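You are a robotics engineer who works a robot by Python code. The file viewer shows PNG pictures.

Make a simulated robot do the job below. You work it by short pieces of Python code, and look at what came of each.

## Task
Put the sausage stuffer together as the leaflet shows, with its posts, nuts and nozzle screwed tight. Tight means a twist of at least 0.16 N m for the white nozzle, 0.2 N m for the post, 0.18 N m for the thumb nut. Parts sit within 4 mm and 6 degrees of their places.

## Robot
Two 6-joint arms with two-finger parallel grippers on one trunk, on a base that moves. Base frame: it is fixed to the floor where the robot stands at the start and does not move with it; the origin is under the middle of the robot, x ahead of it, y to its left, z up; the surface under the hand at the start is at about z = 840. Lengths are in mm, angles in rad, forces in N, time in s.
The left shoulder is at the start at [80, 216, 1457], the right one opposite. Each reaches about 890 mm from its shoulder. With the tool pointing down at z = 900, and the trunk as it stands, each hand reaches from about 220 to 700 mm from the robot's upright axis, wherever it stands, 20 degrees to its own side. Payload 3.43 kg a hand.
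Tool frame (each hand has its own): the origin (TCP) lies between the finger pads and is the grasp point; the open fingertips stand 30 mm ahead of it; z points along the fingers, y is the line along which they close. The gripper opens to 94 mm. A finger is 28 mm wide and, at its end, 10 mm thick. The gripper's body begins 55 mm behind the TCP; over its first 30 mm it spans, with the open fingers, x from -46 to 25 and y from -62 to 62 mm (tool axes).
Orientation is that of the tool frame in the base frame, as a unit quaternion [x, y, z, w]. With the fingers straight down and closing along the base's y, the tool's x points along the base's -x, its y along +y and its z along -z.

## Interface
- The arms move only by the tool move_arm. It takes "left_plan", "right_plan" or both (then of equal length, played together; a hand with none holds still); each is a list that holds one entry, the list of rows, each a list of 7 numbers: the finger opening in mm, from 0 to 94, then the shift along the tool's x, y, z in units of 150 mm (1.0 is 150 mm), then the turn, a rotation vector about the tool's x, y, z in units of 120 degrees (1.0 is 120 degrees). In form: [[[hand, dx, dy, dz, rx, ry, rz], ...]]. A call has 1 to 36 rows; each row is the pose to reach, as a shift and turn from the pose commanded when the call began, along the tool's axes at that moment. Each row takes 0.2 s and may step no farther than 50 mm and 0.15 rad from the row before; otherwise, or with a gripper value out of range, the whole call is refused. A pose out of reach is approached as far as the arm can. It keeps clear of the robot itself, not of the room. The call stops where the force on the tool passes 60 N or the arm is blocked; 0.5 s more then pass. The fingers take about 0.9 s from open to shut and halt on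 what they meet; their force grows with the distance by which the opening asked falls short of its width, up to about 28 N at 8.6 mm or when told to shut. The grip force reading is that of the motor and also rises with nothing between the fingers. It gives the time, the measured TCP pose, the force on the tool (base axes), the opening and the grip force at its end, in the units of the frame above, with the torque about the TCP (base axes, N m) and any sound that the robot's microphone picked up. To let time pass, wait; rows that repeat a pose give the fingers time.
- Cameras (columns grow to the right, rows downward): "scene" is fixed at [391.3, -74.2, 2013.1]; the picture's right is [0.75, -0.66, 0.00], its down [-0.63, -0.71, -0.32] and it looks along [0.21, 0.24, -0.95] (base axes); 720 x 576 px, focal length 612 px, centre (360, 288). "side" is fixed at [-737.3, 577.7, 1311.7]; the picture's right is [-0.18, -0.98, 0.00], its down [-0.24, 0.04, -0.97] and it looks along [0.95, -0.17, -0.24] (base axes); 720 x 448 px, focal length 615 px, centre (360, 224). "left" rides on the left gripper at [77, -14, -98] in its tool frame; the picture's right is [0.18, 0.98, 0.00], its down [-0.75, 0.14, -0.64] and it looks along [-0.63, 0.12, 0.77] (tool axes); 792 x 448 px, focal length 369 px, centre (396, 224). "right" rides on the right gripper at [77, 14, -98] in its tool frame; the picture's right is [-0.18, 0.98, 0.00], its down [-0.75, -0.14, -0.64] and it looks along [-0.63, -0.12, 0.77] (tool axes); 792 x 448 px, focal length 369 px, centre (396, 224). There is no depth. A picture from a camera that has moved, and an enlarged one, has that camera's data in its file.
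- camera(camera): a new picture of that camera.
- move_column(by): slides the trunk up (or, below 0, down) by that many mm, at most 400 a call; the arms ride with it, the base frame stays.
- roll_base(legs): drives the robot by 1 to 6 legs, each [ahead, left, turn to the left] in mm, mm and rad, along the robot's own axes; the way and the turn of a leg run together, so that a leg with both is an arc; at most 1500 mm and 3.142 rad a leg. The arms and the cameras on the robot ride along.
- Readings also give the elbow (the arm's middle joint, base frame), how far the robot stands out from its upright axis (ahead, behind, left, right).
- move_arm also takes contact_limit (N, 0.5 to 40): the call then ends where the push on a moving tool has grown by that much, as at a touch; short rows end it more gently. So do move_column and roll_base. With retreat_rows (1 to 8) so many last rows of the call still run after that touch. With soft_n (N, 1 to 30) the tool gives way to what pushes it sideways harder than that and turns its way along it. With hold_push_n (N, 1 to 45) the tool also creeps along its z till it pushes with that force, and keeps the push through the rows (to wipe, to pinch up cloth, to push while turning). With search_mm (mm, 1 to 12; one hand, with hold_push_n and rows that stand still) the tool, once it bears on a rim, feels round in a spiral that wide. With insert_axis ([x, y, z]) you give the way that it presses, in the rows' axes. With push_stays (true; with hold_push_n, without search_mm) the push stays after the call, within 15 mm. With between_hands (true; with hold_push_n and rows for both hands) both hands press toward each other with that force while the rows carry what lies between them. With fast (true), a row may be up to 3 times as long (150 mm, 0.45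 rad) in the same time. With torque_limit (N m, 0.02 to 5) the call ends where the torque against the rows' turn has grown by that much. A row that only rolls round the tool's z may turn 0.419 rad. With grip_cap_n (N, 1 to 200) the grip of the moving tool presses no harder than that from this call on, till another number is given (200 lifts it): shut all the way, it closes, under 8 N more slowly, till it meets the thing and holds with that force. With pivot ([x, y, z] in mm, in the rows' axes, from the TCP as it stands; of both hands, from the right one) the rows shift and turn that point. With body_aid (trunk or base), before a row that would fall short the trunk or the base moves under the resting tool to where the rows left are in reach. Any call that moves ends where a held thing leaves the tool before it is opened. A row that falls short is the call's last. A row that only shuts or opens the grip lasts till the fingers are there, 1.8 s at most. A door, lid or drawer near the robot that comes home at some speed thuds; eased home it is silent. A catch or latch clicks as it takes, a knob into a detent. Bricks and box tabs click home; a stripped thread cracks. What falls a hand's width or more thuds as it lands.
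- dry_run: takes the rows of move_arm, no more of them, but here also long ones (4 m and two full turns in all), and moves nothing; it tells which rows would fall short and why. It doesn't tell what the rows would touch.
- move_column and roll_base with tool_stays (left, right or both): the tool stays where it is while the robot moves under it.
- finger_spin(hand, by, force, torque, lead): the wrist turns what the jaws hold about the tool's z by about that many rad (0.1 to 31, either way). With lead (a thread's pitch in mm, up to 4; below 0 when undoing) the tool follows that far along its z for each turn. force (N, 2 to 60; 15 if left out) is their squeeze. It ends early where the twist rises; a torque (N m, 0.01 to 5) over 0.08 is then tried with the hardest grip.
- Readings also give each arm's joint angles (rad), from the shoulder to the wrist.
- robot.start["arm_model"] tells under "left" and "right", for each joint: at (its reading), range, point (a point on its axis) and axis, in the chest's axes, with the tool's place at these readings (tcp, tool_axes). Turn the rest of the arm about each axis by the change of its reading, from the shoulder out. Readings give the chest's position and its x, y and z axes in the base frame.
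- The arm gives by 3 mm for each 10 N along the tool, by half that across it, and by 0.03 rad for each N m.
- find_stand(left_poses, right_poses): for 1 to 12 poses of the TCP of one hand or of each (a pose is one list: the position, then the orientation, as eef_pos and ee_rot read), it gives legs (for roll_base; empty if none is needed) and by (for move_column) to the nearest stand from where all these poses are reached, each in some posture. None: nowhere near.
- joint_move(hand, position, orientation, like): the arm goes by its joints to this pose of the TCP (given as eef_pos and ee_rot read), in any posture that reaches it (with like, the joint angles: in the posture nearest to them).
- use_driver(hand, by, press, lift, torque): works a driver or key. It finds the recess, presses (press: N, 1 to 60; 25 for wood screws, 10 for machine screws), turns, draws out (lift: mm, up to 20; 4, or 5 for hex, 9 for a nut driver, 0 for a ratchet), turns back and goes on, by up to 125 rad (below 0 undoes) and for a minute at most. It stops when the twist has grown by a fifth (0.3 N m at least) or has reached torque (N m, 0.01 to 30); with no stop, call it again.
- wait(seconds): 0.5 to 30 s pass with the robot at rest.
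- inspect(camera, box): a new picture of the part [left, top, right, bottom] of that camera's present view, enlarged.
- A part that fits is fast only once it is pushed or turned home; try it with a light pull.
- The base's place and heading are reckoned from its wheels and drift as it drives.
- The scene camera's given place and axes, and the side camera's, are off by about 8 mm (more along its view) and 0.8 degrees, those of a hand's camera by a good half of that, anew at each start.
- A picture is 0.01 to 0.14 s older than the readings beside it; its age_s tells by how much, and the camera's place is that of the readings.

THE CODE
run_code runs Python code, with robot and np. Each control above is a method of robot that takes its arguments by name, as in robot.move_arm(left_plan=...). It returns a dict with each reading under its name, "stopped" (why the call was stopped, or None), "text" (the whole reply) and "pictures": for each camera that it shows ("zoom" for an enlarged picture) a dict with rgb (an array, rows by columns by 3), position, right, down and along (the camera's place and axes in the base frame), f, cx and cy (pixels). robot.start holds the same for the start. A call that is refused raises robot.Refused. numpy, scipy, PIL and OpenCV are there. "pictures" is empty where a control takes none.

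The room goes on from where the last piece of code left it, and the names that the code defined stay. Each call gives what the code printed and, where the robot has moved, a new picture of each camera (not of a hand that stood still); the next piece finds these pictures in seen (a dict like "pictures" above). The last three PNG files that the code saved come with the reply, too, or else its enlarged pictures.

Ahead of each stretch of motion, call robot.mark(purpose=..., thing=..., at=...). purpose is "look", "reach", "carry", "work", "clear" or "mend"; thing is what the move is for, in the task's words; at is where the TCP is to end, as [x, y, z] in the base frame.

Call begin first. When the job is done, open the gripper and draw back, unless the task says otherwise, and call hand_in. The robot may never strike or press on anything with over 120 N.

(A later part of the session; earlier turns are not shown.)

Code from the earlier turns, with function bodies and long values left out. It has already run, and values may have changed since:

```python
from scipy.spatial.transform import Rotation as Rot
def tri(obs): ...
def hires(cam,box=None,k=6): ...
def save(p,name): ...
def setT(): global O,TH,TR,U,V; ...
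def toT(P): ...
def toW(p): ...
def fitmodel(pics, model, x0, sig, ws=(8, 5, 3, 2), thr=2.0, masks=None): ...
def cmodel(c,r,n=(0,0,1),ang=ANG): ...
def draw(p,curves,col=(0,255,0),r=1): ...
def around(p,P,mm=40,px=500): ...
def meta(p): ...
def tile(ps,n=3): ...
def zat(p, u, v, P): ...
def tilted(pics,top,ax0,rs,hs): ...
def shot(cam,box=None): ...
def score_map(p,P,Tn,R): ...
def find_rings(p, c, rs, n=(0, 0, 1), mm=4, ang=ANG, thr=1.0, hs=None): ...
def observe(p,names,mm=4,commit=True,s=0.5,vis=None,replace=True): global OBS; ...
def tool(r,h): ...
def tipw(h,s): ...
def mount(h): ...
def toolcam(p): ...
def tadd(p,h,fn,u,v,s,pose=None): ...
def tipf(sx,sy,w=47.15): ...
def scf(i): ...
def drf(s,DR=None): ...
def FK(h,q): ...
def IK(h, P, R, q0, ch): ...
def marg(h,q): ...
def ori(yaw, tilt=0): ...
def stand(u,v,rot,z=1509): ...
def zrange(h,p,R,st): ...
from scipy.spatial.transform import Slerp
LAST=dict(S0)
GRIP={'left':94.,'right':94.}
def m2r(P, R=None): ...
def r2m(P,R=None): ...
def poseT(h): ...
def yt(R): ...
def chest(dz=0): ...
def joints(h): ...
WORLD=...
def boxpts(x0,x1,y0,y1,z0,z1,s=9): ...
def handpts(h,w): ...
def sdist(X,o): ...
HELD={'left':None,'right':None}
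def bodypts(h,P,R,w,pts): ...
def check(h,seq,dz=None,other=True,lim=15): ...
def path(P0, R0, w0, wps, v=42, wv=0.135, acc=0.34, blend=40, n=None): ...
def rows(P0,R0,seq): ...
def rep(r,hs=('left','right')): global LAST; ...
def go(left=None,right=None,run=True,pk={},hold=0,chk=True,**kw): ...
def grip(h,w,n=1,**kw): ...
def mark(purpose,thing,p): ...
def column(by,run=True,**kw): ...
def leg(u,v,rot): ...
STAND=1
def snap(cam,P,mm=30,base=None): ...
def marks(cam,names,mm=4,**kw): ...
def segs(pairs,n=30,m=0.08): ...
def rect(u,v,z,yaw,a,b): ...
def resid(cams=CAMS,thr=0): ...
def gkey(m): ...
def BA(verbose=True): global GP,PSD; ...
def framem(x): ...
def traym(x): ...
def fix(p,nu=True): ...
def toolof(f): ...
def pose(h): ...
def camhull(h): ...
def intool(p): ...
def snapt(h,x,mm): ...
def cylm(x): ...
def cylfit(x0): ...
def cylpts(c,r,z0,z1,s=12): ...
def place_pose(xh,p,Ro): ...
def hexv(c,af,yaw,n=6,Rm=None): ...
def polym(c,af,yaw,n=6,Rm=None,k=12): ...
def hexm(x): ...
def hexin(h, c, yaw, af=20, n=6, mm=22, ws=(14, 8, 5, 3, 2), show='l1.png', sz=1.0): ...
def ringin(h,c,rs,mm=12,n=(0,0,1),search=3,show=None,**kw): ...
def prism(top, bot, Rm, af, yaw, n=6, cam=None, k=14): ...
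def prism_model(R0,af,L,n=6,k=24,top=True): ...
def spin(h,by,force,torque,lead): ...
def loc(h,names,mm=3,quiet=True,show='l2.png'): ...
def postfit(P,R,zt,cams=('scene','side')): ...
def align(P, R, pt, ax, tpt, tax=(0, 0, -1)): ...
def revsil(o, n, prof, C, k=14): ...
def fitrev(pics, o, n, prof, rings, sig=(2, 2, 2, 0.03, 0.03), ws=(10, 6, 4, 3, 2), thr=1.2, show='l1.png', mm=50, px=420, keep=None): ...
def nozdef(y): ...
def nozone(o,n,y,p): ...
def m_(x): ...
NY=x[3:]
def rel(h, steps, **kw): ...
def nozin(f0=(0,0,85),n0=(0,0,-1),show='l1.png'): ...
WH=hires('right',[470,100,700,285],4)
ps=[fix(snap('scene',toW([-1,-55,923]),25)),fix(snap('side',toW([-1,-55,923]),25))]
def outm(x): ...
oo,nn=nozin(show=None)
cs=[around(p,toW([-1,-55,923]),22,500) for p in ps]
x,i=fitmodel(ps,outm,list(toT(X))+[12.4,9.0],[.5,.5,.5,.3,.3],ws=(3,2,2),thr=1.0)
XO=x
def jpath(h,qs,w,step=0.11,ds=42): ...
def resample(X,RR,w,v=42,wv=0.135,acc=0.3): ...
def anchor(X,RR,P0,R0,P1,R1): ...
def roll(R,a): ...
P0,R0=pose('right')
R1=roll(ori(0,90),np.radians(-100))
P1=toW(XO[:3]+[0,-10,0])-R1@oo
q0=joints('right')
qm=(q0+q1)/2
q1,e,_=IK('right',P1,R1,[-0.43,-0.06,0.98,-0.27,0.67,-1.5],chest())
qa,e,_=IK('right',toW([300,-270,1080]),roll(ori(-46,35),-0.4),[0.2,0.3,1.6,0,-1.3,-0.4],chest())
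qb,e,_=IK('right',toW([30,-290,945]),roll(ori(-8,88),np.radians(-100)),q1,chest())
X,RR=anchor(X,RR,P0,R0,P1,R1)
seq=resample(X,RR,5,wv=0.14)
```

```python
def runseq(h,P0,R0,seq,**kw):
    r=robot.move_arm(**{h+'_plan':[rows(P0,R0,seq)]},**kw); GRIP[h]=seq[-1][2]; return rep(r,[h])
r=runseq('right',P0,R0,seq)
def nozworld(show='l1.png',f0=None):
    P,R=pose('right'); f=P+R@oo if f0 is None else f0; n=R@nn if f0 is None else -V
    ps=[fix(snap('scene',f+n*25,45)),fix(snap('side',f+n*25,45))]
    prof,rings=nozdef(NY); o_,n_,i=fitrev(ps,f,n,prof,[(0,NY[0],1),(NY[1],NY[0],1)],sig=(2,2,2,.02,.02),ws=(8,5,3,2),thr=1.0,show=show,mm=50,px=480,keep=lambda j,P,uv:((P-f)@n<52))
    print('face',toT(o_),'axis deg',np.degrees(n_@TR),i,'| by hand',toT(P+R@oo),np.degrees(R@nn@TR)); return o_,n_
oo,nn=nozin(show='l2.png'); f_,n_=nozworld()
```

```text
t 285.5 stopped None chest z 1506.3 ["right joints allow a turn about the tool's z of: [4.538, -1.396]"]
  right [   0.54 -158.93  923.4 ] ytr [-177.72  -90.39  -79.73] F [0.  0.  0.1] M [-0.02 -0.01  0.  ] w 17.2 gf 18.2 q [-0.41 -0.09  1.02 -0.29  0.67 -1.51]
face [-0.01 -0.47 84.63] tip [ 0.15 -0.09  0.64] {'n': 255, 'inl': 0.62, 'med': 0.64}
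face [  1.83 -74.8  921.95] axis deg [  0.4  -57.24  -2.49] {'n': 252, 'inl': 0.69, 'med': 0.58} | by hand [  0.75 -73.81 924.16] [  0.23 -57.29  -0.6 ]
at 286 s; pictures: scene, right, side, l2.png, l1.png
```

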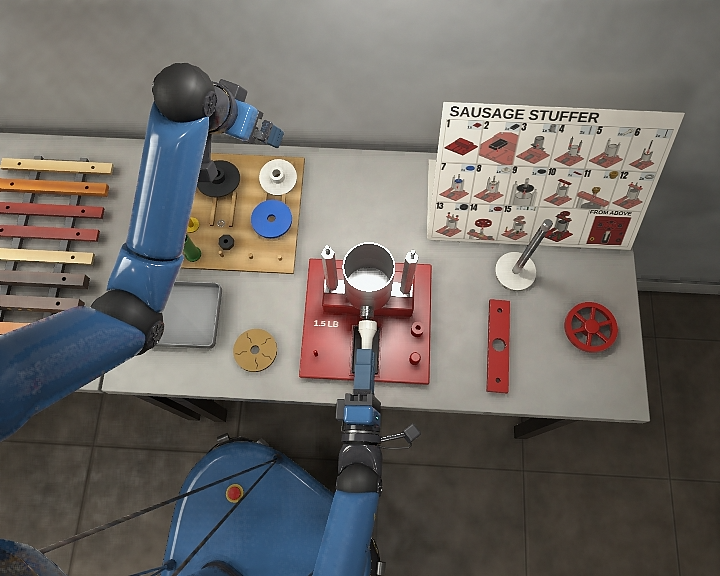

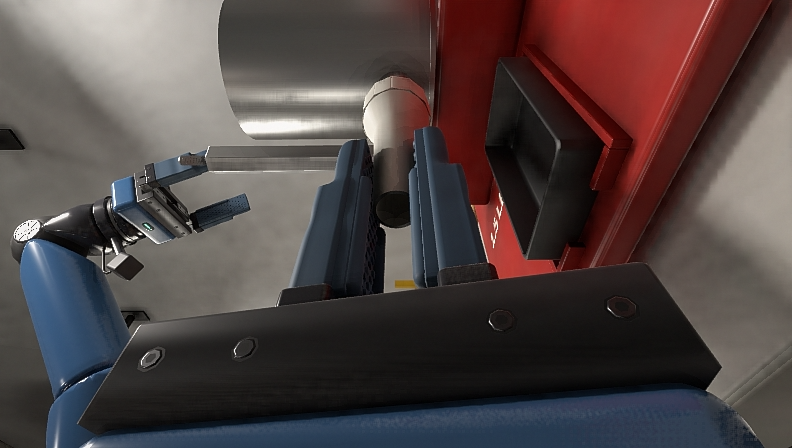

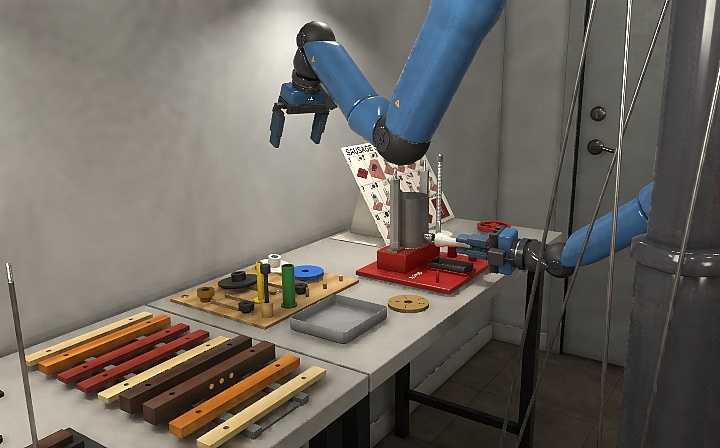

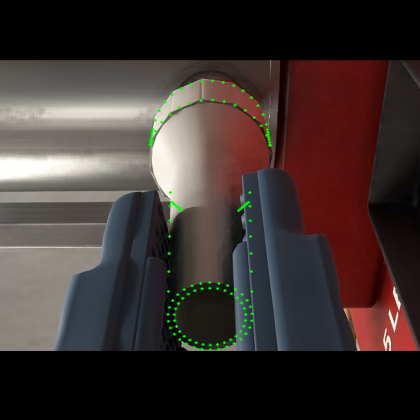

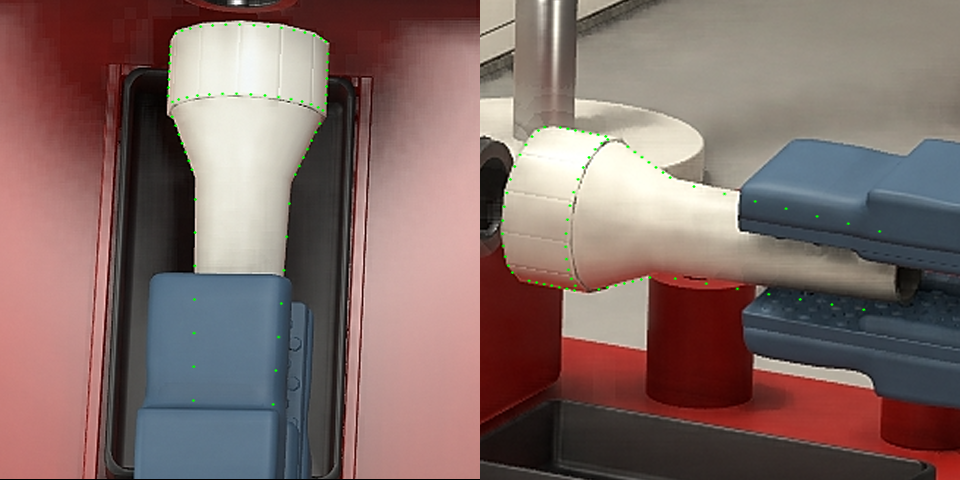

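```python
def nozworld(show='l1.png',f0=None,n0=None,sa=0.008,cams=('scene','side'),smax=52):
    P,R=pose('right'); f=P+R@oo if f0 is None else f0; n=R@nn if n0 is None else n0
    ps=[fix(snap(c,f+n*25,45)) for c in cams]
    rc,hc,r1,s2,r2,rt,L=NY; prof=[((1,rc),(hc-1,rc)),((hc+2,r1+(r2-r1)*1.5/(s2-hc-0.5)),(s2-1,r2+0.42)),((s2+2,r2-0.07),(smax,r2+(rt-r2)*(smax-s2)/(L-s2)))]
    o_,n_,i=fitrev(ps,f,n,prof,[(0,rc,1),(hc,rc,1)],sig=(2,2,2,sa,sa),ws=(5,4,3,2,2),thr=1.0,show=show,mm=34,px=640)
    print('face',toT(o_),'axis deg',np.degrees(n_@TR),i,'| by hand',toT(P+R@oo),np.degrees(R@nn@TR)); return o_,n_
f_,n_=nozworld(f0=toW([1.7,-74.8,922.3]),n0=toW([0.005,-1,-0.008])-O,sa=0.02)
```

```text
face [  1.86 -74.69 921.56] axis deg [  0.31 -57.29  -0.38] {'n': 288, 'inl': 0.76, 'med': 0.38} | by hand [  0.75 -73.81 924.16] [  0.23 -57.29  -0.6 ]
at 286 s; pictures: l1.png
```

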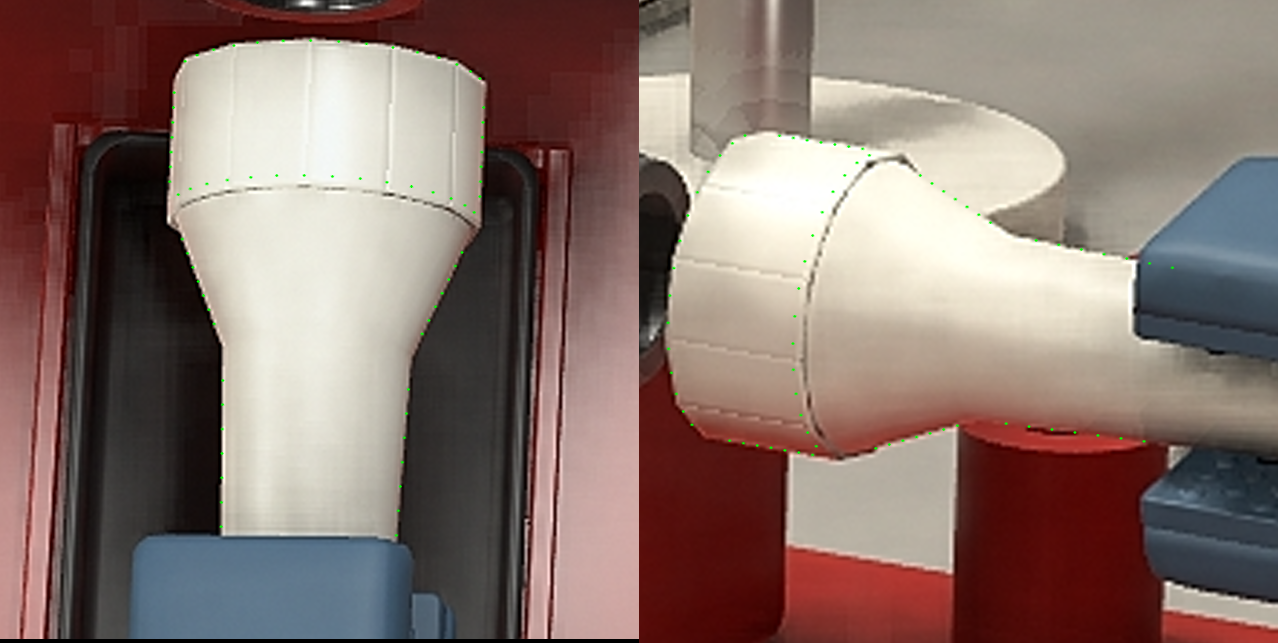

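```python
P,R=pose('right'); p1,R1=align(P,R,f_,n_,(XO[0],-68,XO[2]),-V); print(p1-toT(P))
r=go(right=[(p1,R1,None,4)],chk=False,hold=1)
f_,n_=nozworld(f0=toW([XO[0],-68,XO[2]]),n0=-V,sa=0.02)
```

```text
[-3.36  6.71  0.95]
t 286.6 stopped None chest z 1506.3 ["right joints allow a turn about the tool's z of: [4.538, -1.396]"]
  right [  -3.28 -153.29  923.2 ] ytr [178.67 -89.74 -79.83] F [-0.64 -0.07 -0.2 ] M [-0.01  0.02 -0.04] w 17.2 gf 18.6 q [-0.43 -0.09  1.02 -0.27  0.65 -1.53]
face [ -2.03 -68.48 921.94] axis deg [  0.29 -57.29   0.08] {'n': 288, 'inl': 0.76, 'med': 0.37} | by hand [ -3.26 -67.44 924.07] [  0.24 -57.3   -0.08]
at 287 s; pictures: scene, right, side, l1.png
```

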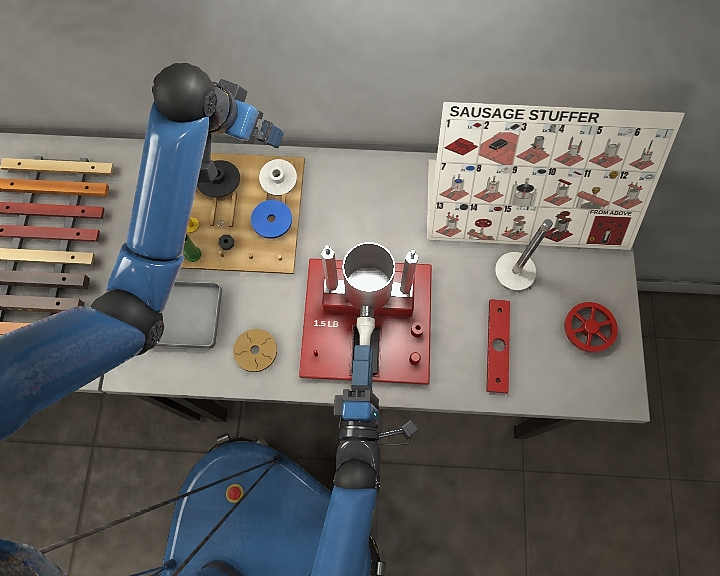

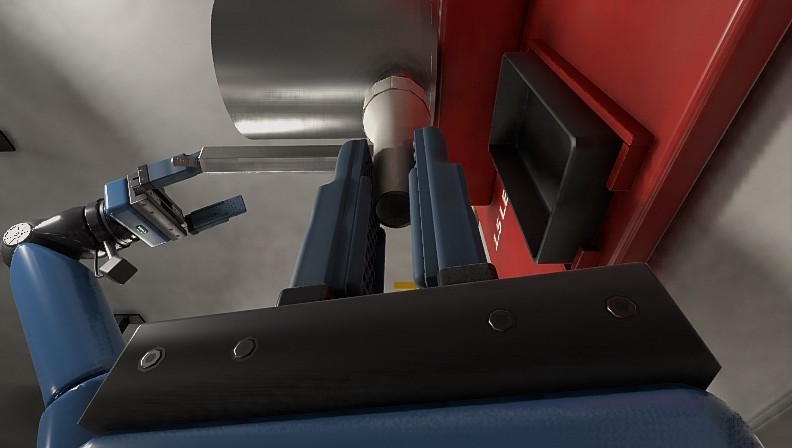

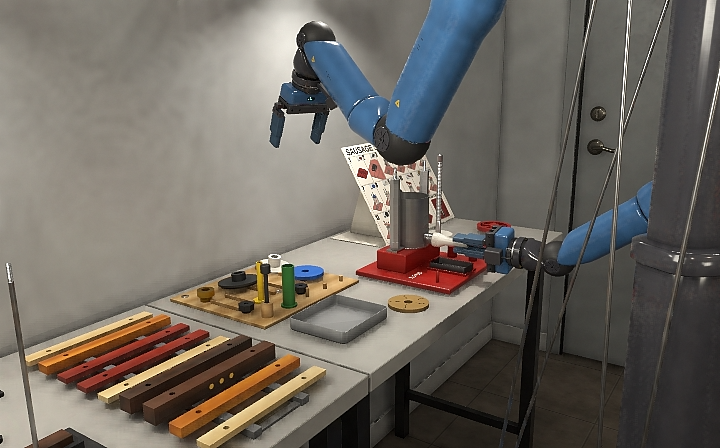

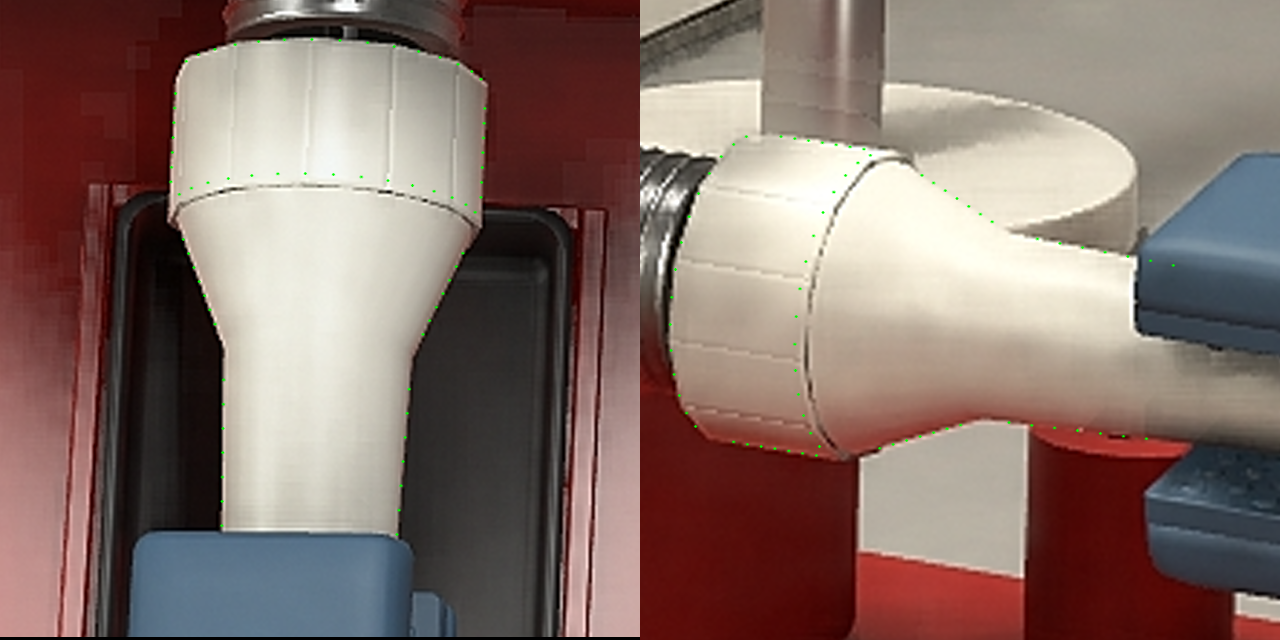

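```python
P,R=pose('right'); p0=toT(P)
r=go(right=[(p0+[0.8,1.5,0],None,None,2),(p0+[0.8,15,0],None,None,2.5)],pk=dict(blend=0.5),chk=False,contact_limit=4)
P,R=pose('right'); f_,n_=nozworld(f0=P+R@oo+toW([1.2,-1,-2.1])-O,n0=-V,sa=0.02)
```

```text
t 288.4 stopped stopped in row 6 (right hand): the force on the tool changed by as much as was asked; the commanded pose now lies on the row's line, as far along as the tool got chest z 1506.3 ["right joints allow a turn about the tool's z of: [4.538, -1.396]", "stopped in row 6 (right hand): the force on the tool changed by as much as was asked; the commanded pose now lies on the row's line, as far along as the tool got"]
  right [  -3.01 -144.1   924.  ] ytr [179.15 -89.96 -79.89] F [-0.01 -0.57  0.9 ] M [0.02 0.01 0.02] w 17.2 gf 18.2 q [-0.45 -0.06  1.   -0.23  0.65 -1.56]
face [ -0.99 -59.14 921.92] axis deg [ -0.05 -57.3    0.09] {'n': 286, 'inl': 0.75, 'med': 0.36} | by hand [ -2.1  -59.12 924.19] [ -0.41 -57.29  -0.1 ]
at 288 s; pictures: scene, right, side, l1.png
```

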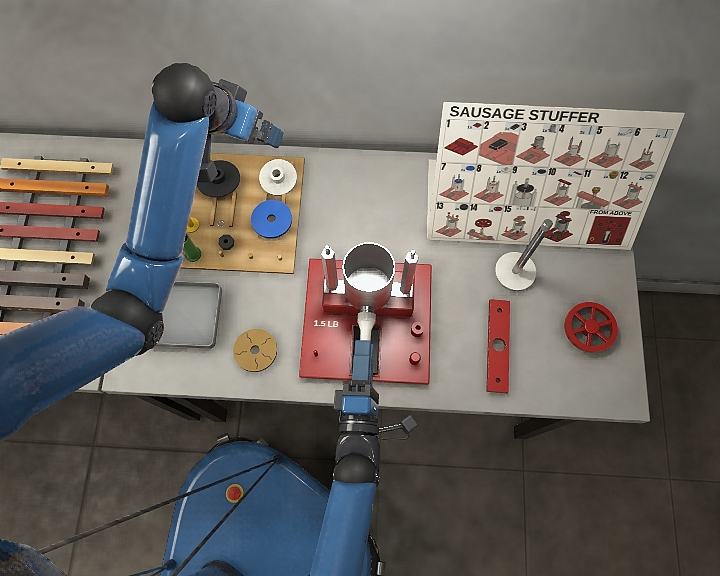

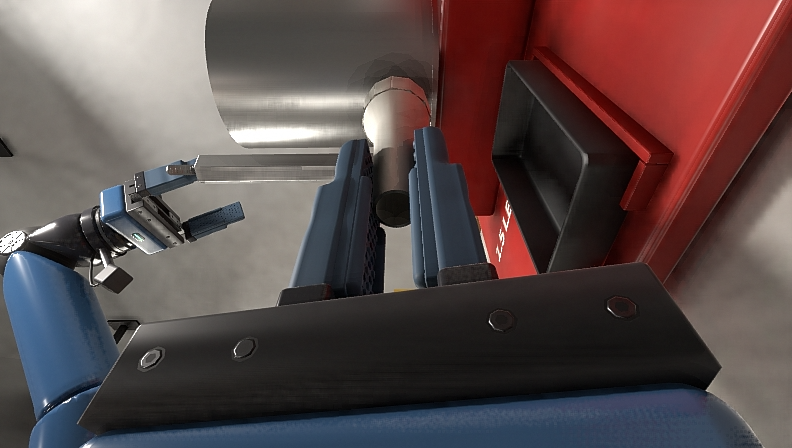

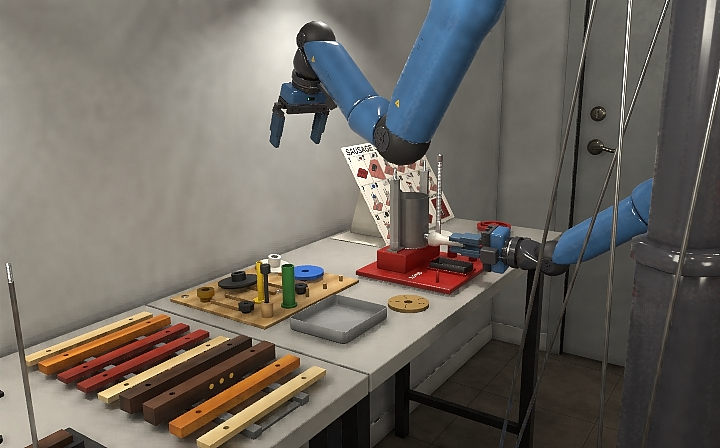

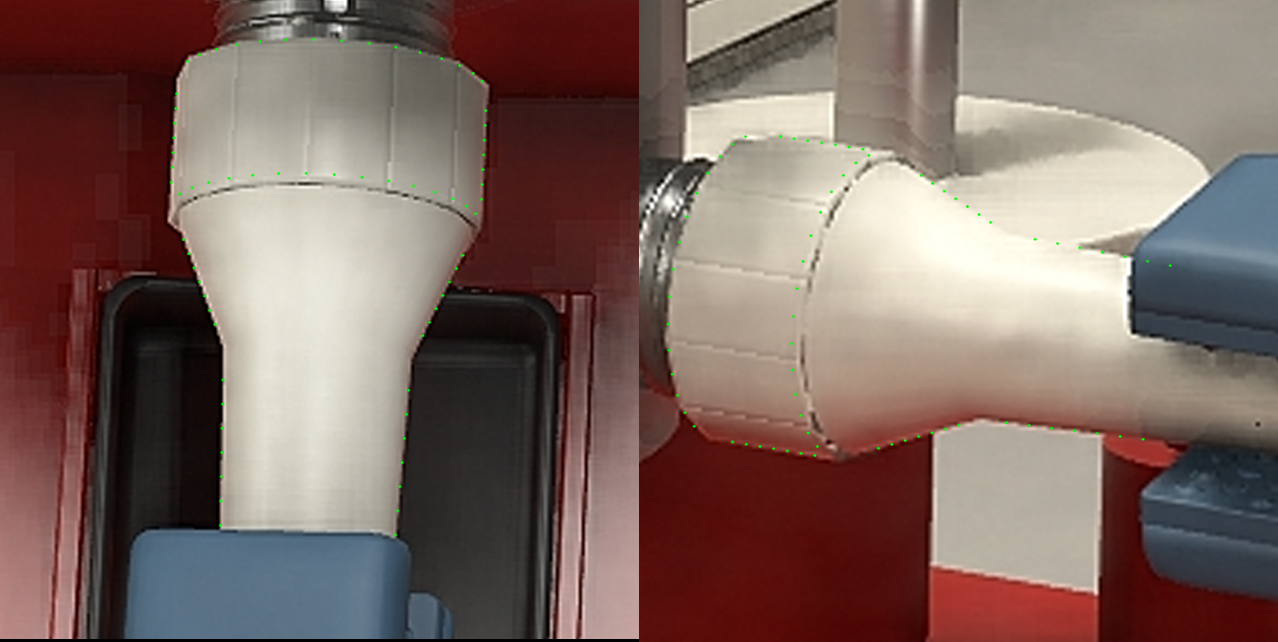

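```python
HELD['right']=None
Pq=toW([-1,-133,922]); check('right',[(Pq,roll(R,a),26) for a in np.arange(-1.3,4.5,0.2)],lim=20)
mark('work','white nozzle',(-1,-135,922))
angs=[0.15,0.45]+list(np.arange(0.85,4.1,0.4))+[4.3]
plan=[(5,0,0,0,0,0,a) for a in angs]
print(robot.dry_run(right_plan=[[[5,0,0,0,0,0,float(a/np.radians(120))] for a in angs]])['text'])
```

```text
right 29 rows; ikerr 0.0 margins [1.42 1.13 0.7  2.63 1.35 0.14] qend [-0.44 -0.03  0.95 -0.23  0.66  2.74] near {'tray': (18.4, 5), 'table': (6.3, 15)}
every row is in reach
at 288 s; pictures: scene, side
```

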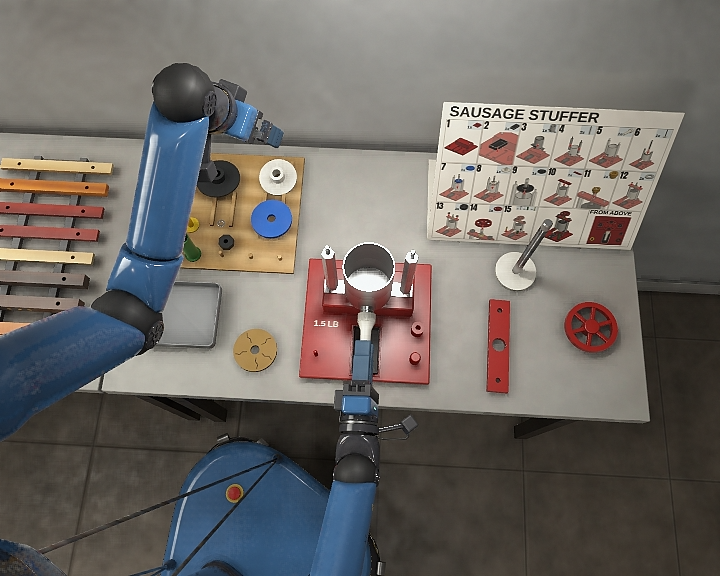

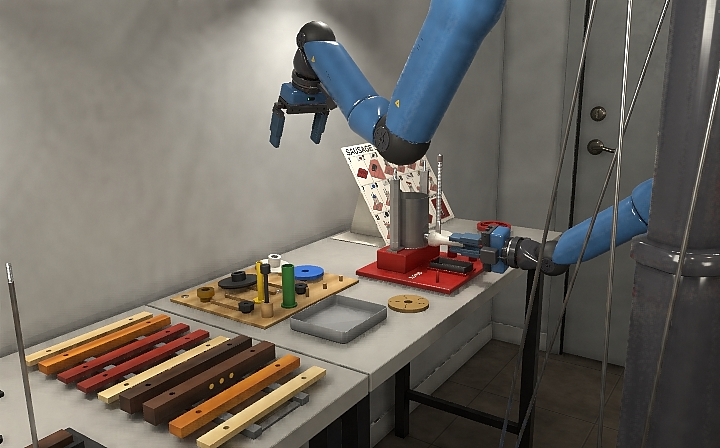

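```python
r=rel('right',plan,hold_push_n=3,torque_limit=0.15)
f_,n_=nozworld(f0=toW([-1,-57.2,922]),n0=-V,sa=0.02)
```

```text
t 291.7 stopped None chest z 1506.2 ["right joints allow a turn about the tool's z of: [0.175, -5.76]"]
  right [  -1.69 -140.58  923.5 ] ytr [179.75 -89.65  33.25] F [ 4.59 -0.68 -0.4 ] M [ 0.04 -0.01 -0.16] w 17.2 gf 18.7 q [-0.44 -0.05  0.99 -0.24  0.64  2.75]
face [ -1.04 -57.11 922.  ] axis deg [ -0.03 -57.3    0.04] {'n': 288, 'inl': 0.72, 'med': 0.43} | by hand [ -2.22 -55.24 923.31] [ -0.34 -57.29   0.53]
at 292 s; pictures: scene, right, side, l1.png
```

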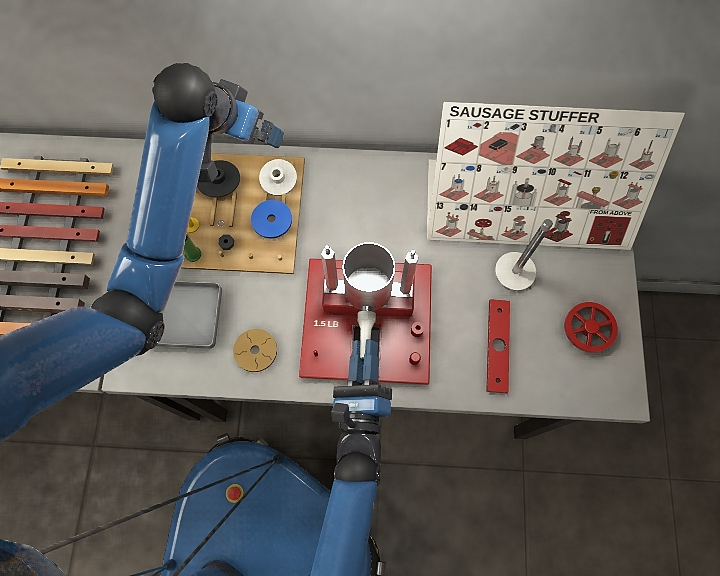

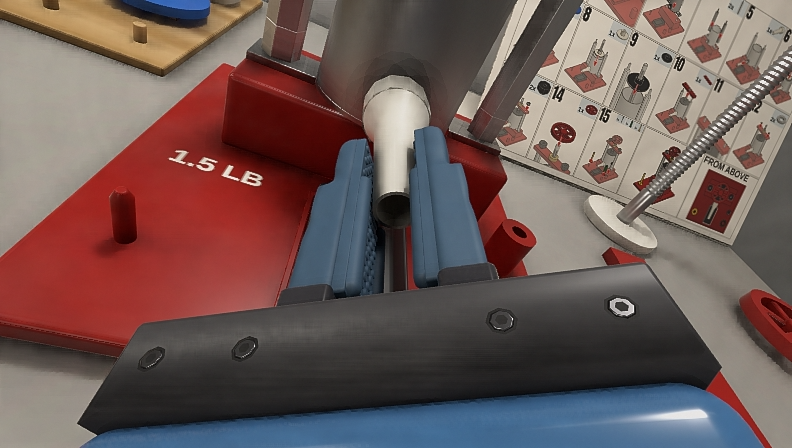

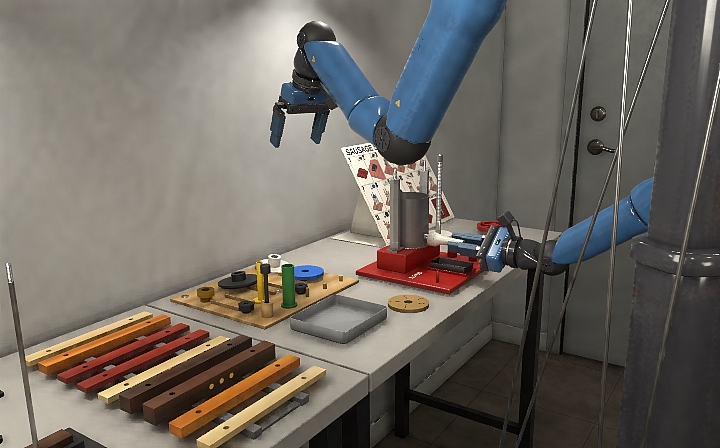

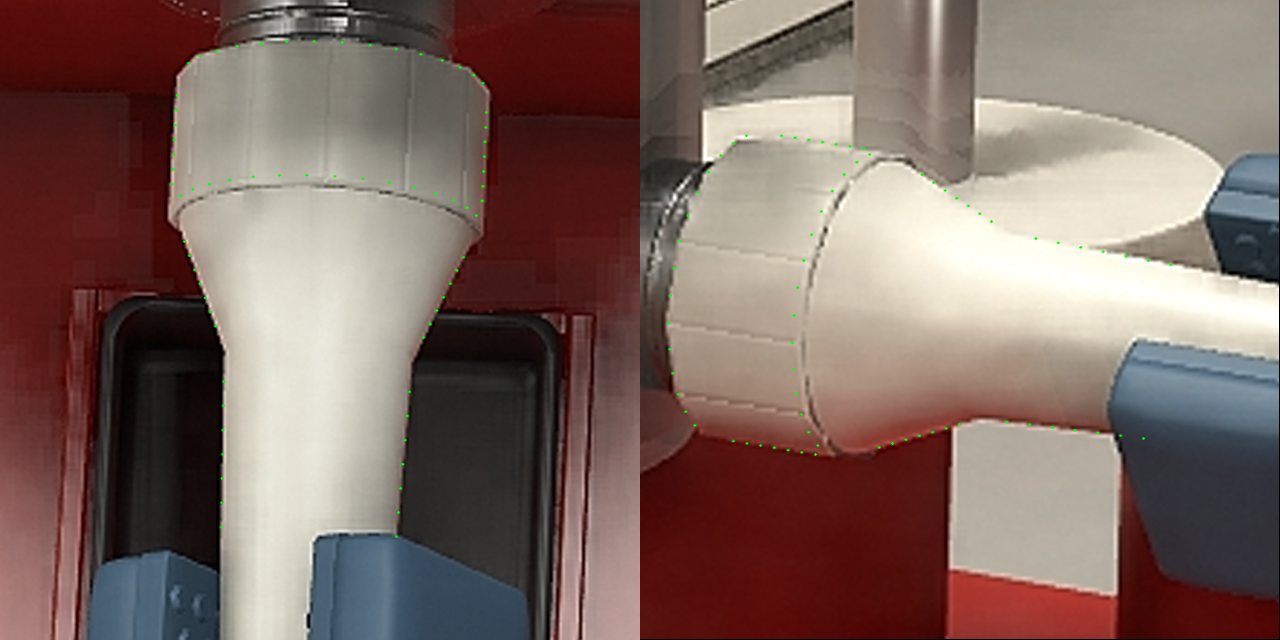

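```python
def ramp(A,step=0.41):
    n=int(np.ceil(abs(A)/step))+1; w=np.ones(n); w[0]=w[-1]=0.5; return np.cumsum(w)/w.sum()*A
def stroke(h,wopen,back,fwd,lead,shiftT=(0,0,0),pull=0,cap=10,tl=0.1):
    P,R=pose(h); d=R.T@(TR@np.array(shiftT,float))+[0,0,-pull]
    grip(h,wopen,1)
    a=ramp(-back); rel(h,[(wopen,*(d*min(1,(k+1)/3)),0,0,x) for k,x in enumerate(a)] if False else [(wopen,0,0,0,0,0,x) for x in a[:-1]]+[(wopen,*d,0,0,a[-1])])
    grip(h,5,1,grip_cap_n=cap)
    return rel(h,[(5,0,0,lead*x/2/np.pi,0,0,x) for x in ramp(fwd)],torque_limit=tl)
r=stroke('right',27,5.5,5.5,3.0,(0.6,0,0),pull=3.0)
f_,n_=nozworld(f0=toW([-1,-54.6,922]),n0=-V,sa=0.02,show=None)
save(np.zeros((8,8,3),np.uint8),'l1.png')
```

```text
t 293.3 stopped None chest z 1506.3 ["right joints allow a turn about the tool's z of: [0.175, -5.76]"]
  right [  -1.19 -140.1   923.4 ] ytr [179.75 -89.65  33.25] F [ 0.5   0.77 -0.1 ] M [0.02 0.04 0.  ] w 26.5 gf 0.0 q [-0.44 -0.05  0.98 -0.24  0.65  2.76]
Traceback (most recent call last):
  File "code81", line 10, in <module>
    r=stroke('right',27,5.5,5.5,3.0,(0.6,0,0),pull=3.0)
  File "code81", line 7, in stroke
    a=ramp(-back); rel(h,[(wopen,*(d*min(1,(k+1)/3)),0,0,x) for k,x in enumerate(a)] if False else [(wopen,0,0,0,0,0,x) for x in a[:-1]]+[(wopen,*d,0,0,a[-1])])
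                   ~~~^^^^^^^^^^^^^^^^^^^^^^^^^^^^^^^^^^^^^^^^^^^^^^^^^^^^^^^^^^^^^^^^^^^^^^^^^^^^^^^^^^^^^^^^^^^^^^^^^^^^^^^^^^^^^^^^^^^^^^^^^^^^^^^^^^^^^^^^^^
  File "code71", line 5, in rel
    r=robot.move_arm(**{h+'_plan':[plan]},**kw); GRIP[h]=steps[-1][0]; return rep(r,[h])
Refused: row 15 steps farther than a row can; nothing moved
at 293 s; pictures: scene, right, side
```

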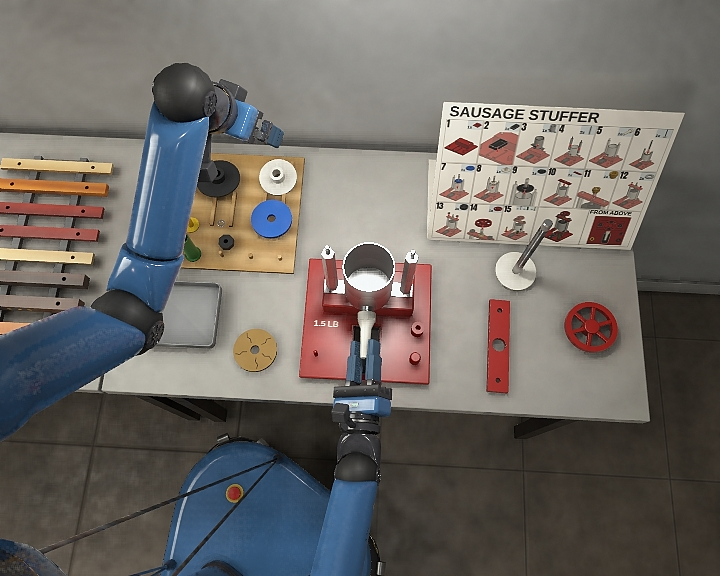

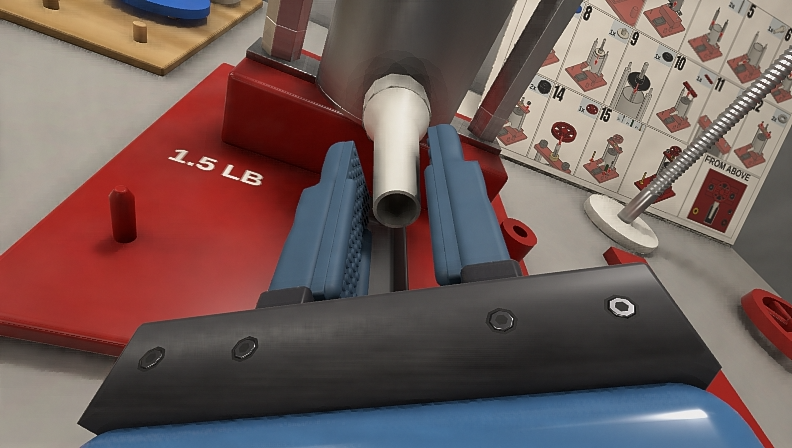

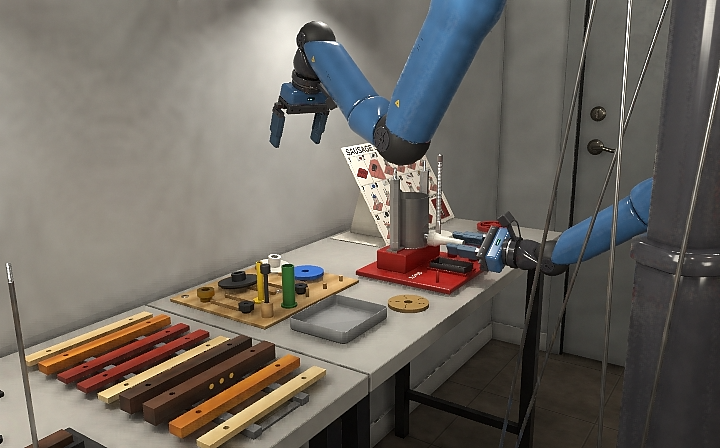

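```python
def stroke(h,wopen,back,fwd,shiftT=(0,0,0),pull=0,cap=10,tl=0.1,push=2):
    P,R=pose(h); d=R.T@(TR@np.array(shiftT,float))+[0,0,-pull]
    if GRIP[h]!=wopen: grip(h,wopen,1)
    n=int(np.ceil((back-0.14-0.2)/0.41)); a=np.r_[0.14,0.14+(back-0.34)*np.arange(1,n+1)/n,back]
    rel(h,[(wopen,*d,0,0,-x) for x in a])
    grip(h,5,1,grip_cap_n=cap)
    return rel(h,[(5,0,0,0,0,0,x) for x in ramp(fwd)],torque_limit=tl,hold_push_n=push)
r=stroke('right',27,5.5,5.5,(0.4,0,0),pull=3.0)
f_,n_=nozworld(f0=toW([-1,-54.6,922]),n0=-V,sa=0.02,show=None)
save(np.zeros((8,8,3),np.uint8),'l1.png')
```

```text
t 296.7 stopped None chest z 1506.3 ["right joints allow a turn about the tool's z of: [5.76, -0.175]"]
  right [  -1.07 -141.94  924.4 ] ytr [179.52 -89.59 -10.8 ] F [-0.28  0.14  0.1 ] M [-0.02 -0.02  0.01] w 26.5 gf 0.0 q [-0.44 -0.06  1.   -0.26  0.64 -2.75]
t 298.3 stopped None chest z 1506.3 ["right joints allow a turn about the tool's z of: [5.76, -0.175]"]
  right [  -1.36 -142.36  924.  ] ytr [179.58 -89.64 -11.33] F [ 0.99 -0.01  0.5 ] M [-0.01 -0.04 -0.07] w 16.6 gf 8.1 q [-0.44 -0.06  1.   -0.25  0.64 -2.74]
t 302.4 stopped None chest z 1506.3 ["right joints allow a turn about the tool's z of: [0.175, -5.76]"]
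  right [  -1.67 -139.45  924.5 ] ytr [179.91 -89.81  33.54] F [-0.43 -0.14  1.8 ] M [ 0.04 -0.04  0.01] w 16.6 gf 7.8 q [-0.44 -0.05  0.99 -0.26  0.65  2.77]
face [ -1.05 -54.58 921.82] axis deg [  0.03 -57.3    0.15] {'n': 288, 'inl': 0.74, 'med': 0.34} | by hand [ -2.37 -54.96 923.44] [  0.07 -57.29   0.53]
at 302 s; pictures: scene, right, side, l1.png
```

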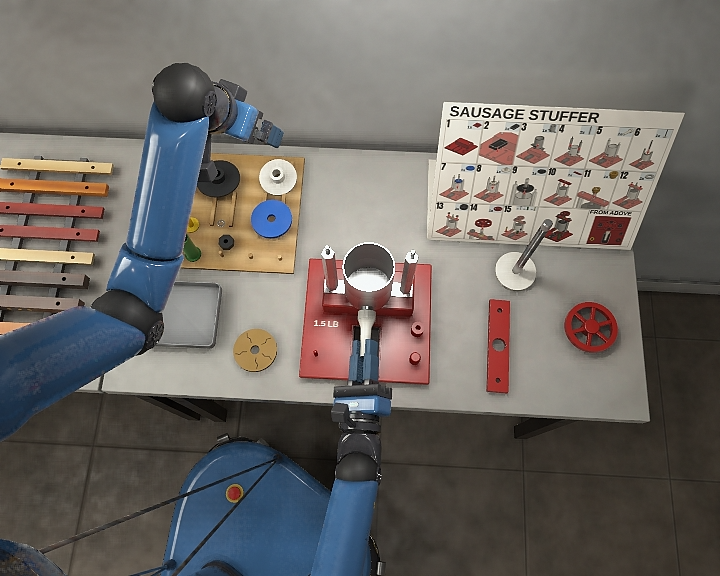

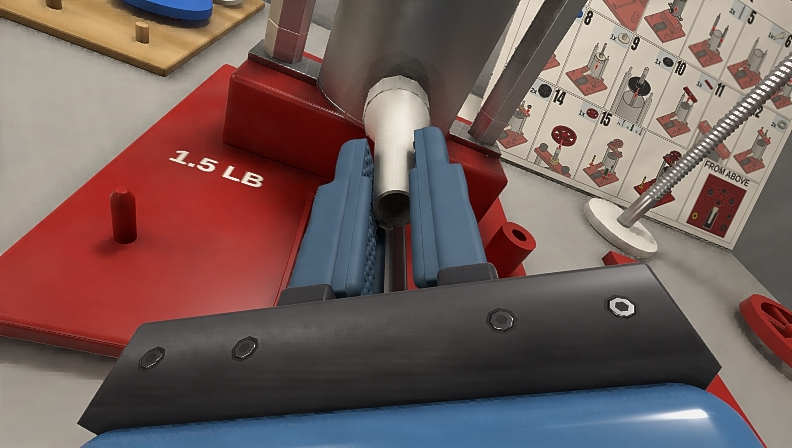

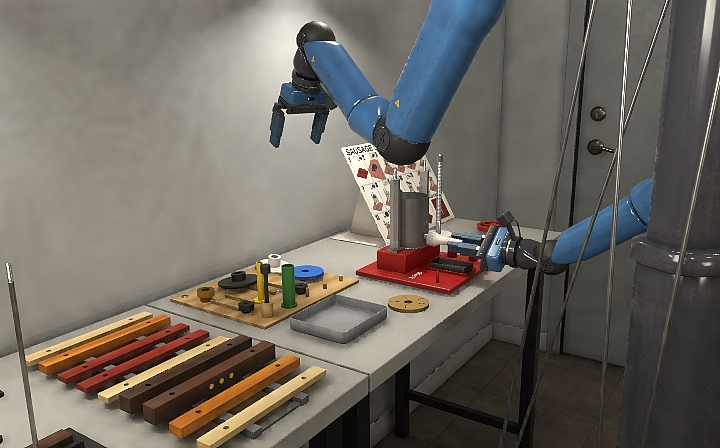

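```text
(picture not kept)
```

```python
r=stroke('right',27,5.5,5.5,pull=2.6,tl=0.09)
f_,n_=nozworld(f0=toW([-1,-52.3,922]),n0=-V,sa=0.02,show=None)
save(np.zeros((8,8,3),np.uint8),'l1.png')
```

```text
t 303.2 stopped None chest z 1506.3 ["right joints allow a turn about the tool's z of: [0.175, -5.76]"]
  right [  -1.74 -139.38  923.8 ] ytr [179.91 -89.81  33.54] F [0.57 0.42 0.1 ] M [-0.01 -0.02 -0.02] w 26.7 gf 0.1 q [-0.44 -0.05  0.99 -0.26  0.64  2.77]
t 306.7 stopped None chest z 1506.3 ["right joints allow a turn about the tool's z of: [5.76, -0.175]"]
  right [  -1.2  -141.23  923.2 ] ytr [179.74 -89.68 -10.96] F [1.14 1.26 0.1 ] M [0.   0.03 0.02] w 26.7 gf 0.1 q [-0.44 -0.06  1.   -0.26  0.64 -2.74]
t 308.5 stopped None chest z 1506.3 ["right joints allow a turn about the tool's z of: [5.76, -0.175]"]
  right [  -1.35 -141.65  922.8 ] ytr [179.75 -89.52 -11.21] F [ 0.63 -1.21 -1.1 ] M [-0.05  0.01 -0.02] w 17.2 gf 7.8 q [-0.44 -0.06  1.   -0.26  0.64 -2.73]
t 312.6 stopped None chest z 1507.0 ["right joints allow a turn about the tool's z of: [0.175, -5.76]"]
  right [  -2.24 -139.73  924.8 ] ytr [179.63 -89.64  33.61] F [ 3.02 -2.08 -0.7 ] M [-0.04 -0.02 -0.09] w 17.0 gf 8.7 q [-0.45 -0.05  0.99 -0.24  0.64  2.75]
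face [ -1.03 -51.81 921.76] axis deg [ -0.03 -57.29   0.34] {'n': 288, 'inl': 0.78, 'med': 0.3} | by hand [ -2.02 -55.12 923.7 ] [ -0.39 -57.29   0.55]
at 313 s; pictures: scene, side, l1.png
```

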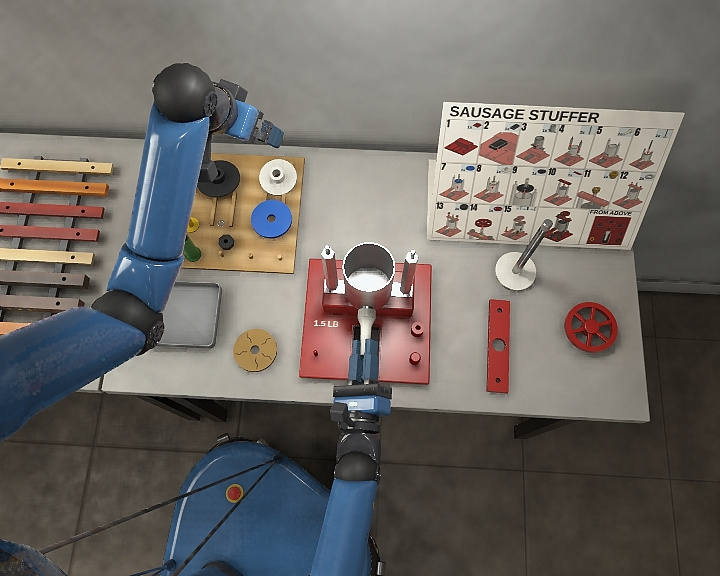

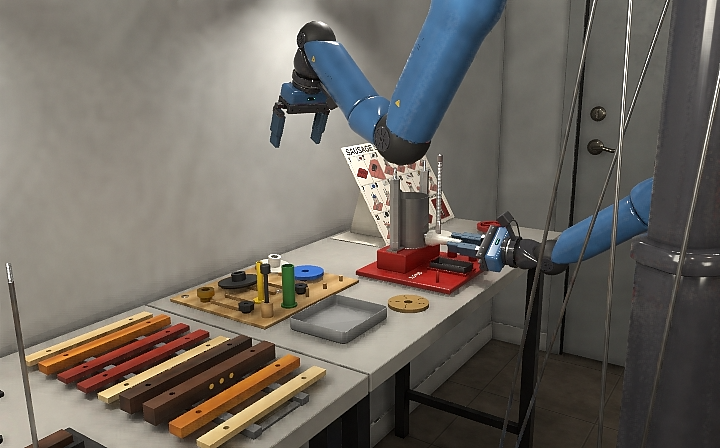

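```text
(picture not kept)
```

```python
r=stroke('right',27,5.5,5.5,(0.2,0,0),pull=1.5,tl=0.09)
f_,n_=nozworld(f0=toW([-1,-50.3,922]),n0=-V,sa=0.02)
```

```text
t 313.9 stopped None chest z 1507.4 ["right joints allow a turn about the tool's z of: [0.175, -5.76]"]
  right [  -2.02 -139.38  925.2 ] ytr [179.63 -89.64  33.61] F [ 0.07 -0.21  0.3 ] M [ 0.04  0.04 -0.01] w 27.5 gf 0.1 q [-0.44 -0.05  0.99 -0.24  0.64  2.75]
t 317.5 stopped None chest z 1507.4 ["right joints allow a turn about the tool's z of: [5.76, -0.175]"]
  right [  -1.47 -139.95  922.6 ] ytr [179.73 -89.61 -10.81] F [-0.64 -0.49  0.4 ] M [ 0.03 -0.04 -0.04] w 27.5 gf 0.1 q [-0.44 -0.05  0.99 -0.26  0.64 -2.75]
t 318.9 stopped None chest z 1507.4 ["right joints allow a turn about the tool's z of: [5.76, -0.175]"]
  right [  -1.18 -139.81  923.9 ] ytr [179.77 -89.73 -11.3 ] F [-0.83  1.56  1.1 ] M [ 0.04  0.01 -0.03] w 16.4 gf 8.0 q [-0.44 -0.05  0.99 -0.26  0.64 -2.74]
t 321.9 stopped stopped in row 11 (right hand): the torque grew by the amount asked; the commanded pose is now the measured one chest z 1507.4 ["right joints allow a turn about the tool's z of: [2.269, -3.491]", 'stopped in row 11 (right hand): the torque grew by the amount asked; the commanded pose is now the measured one']
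  right [  -2.43 -138.24  923.6 ] ytr [-0.59 89.66 23.74] F [-0.7   0.29  0.6 ] M [ 0.03  0.06 -0.03] w 16.8 gf 8.3 q [-0.45 -0.05  0.98 -0.24  0.64  0.61]
face [ -1.05 -50.44 922.03] axis deg [  0.06 -57.3   -0.14] {'n': 288, 'inl': 0.71, 'med': 0.61} | by hand [ -1.72 -53.35 922.18] [ -0.74 -57.29   0.39]
at 322 s; pictures: scene, right, side, l1.png
```

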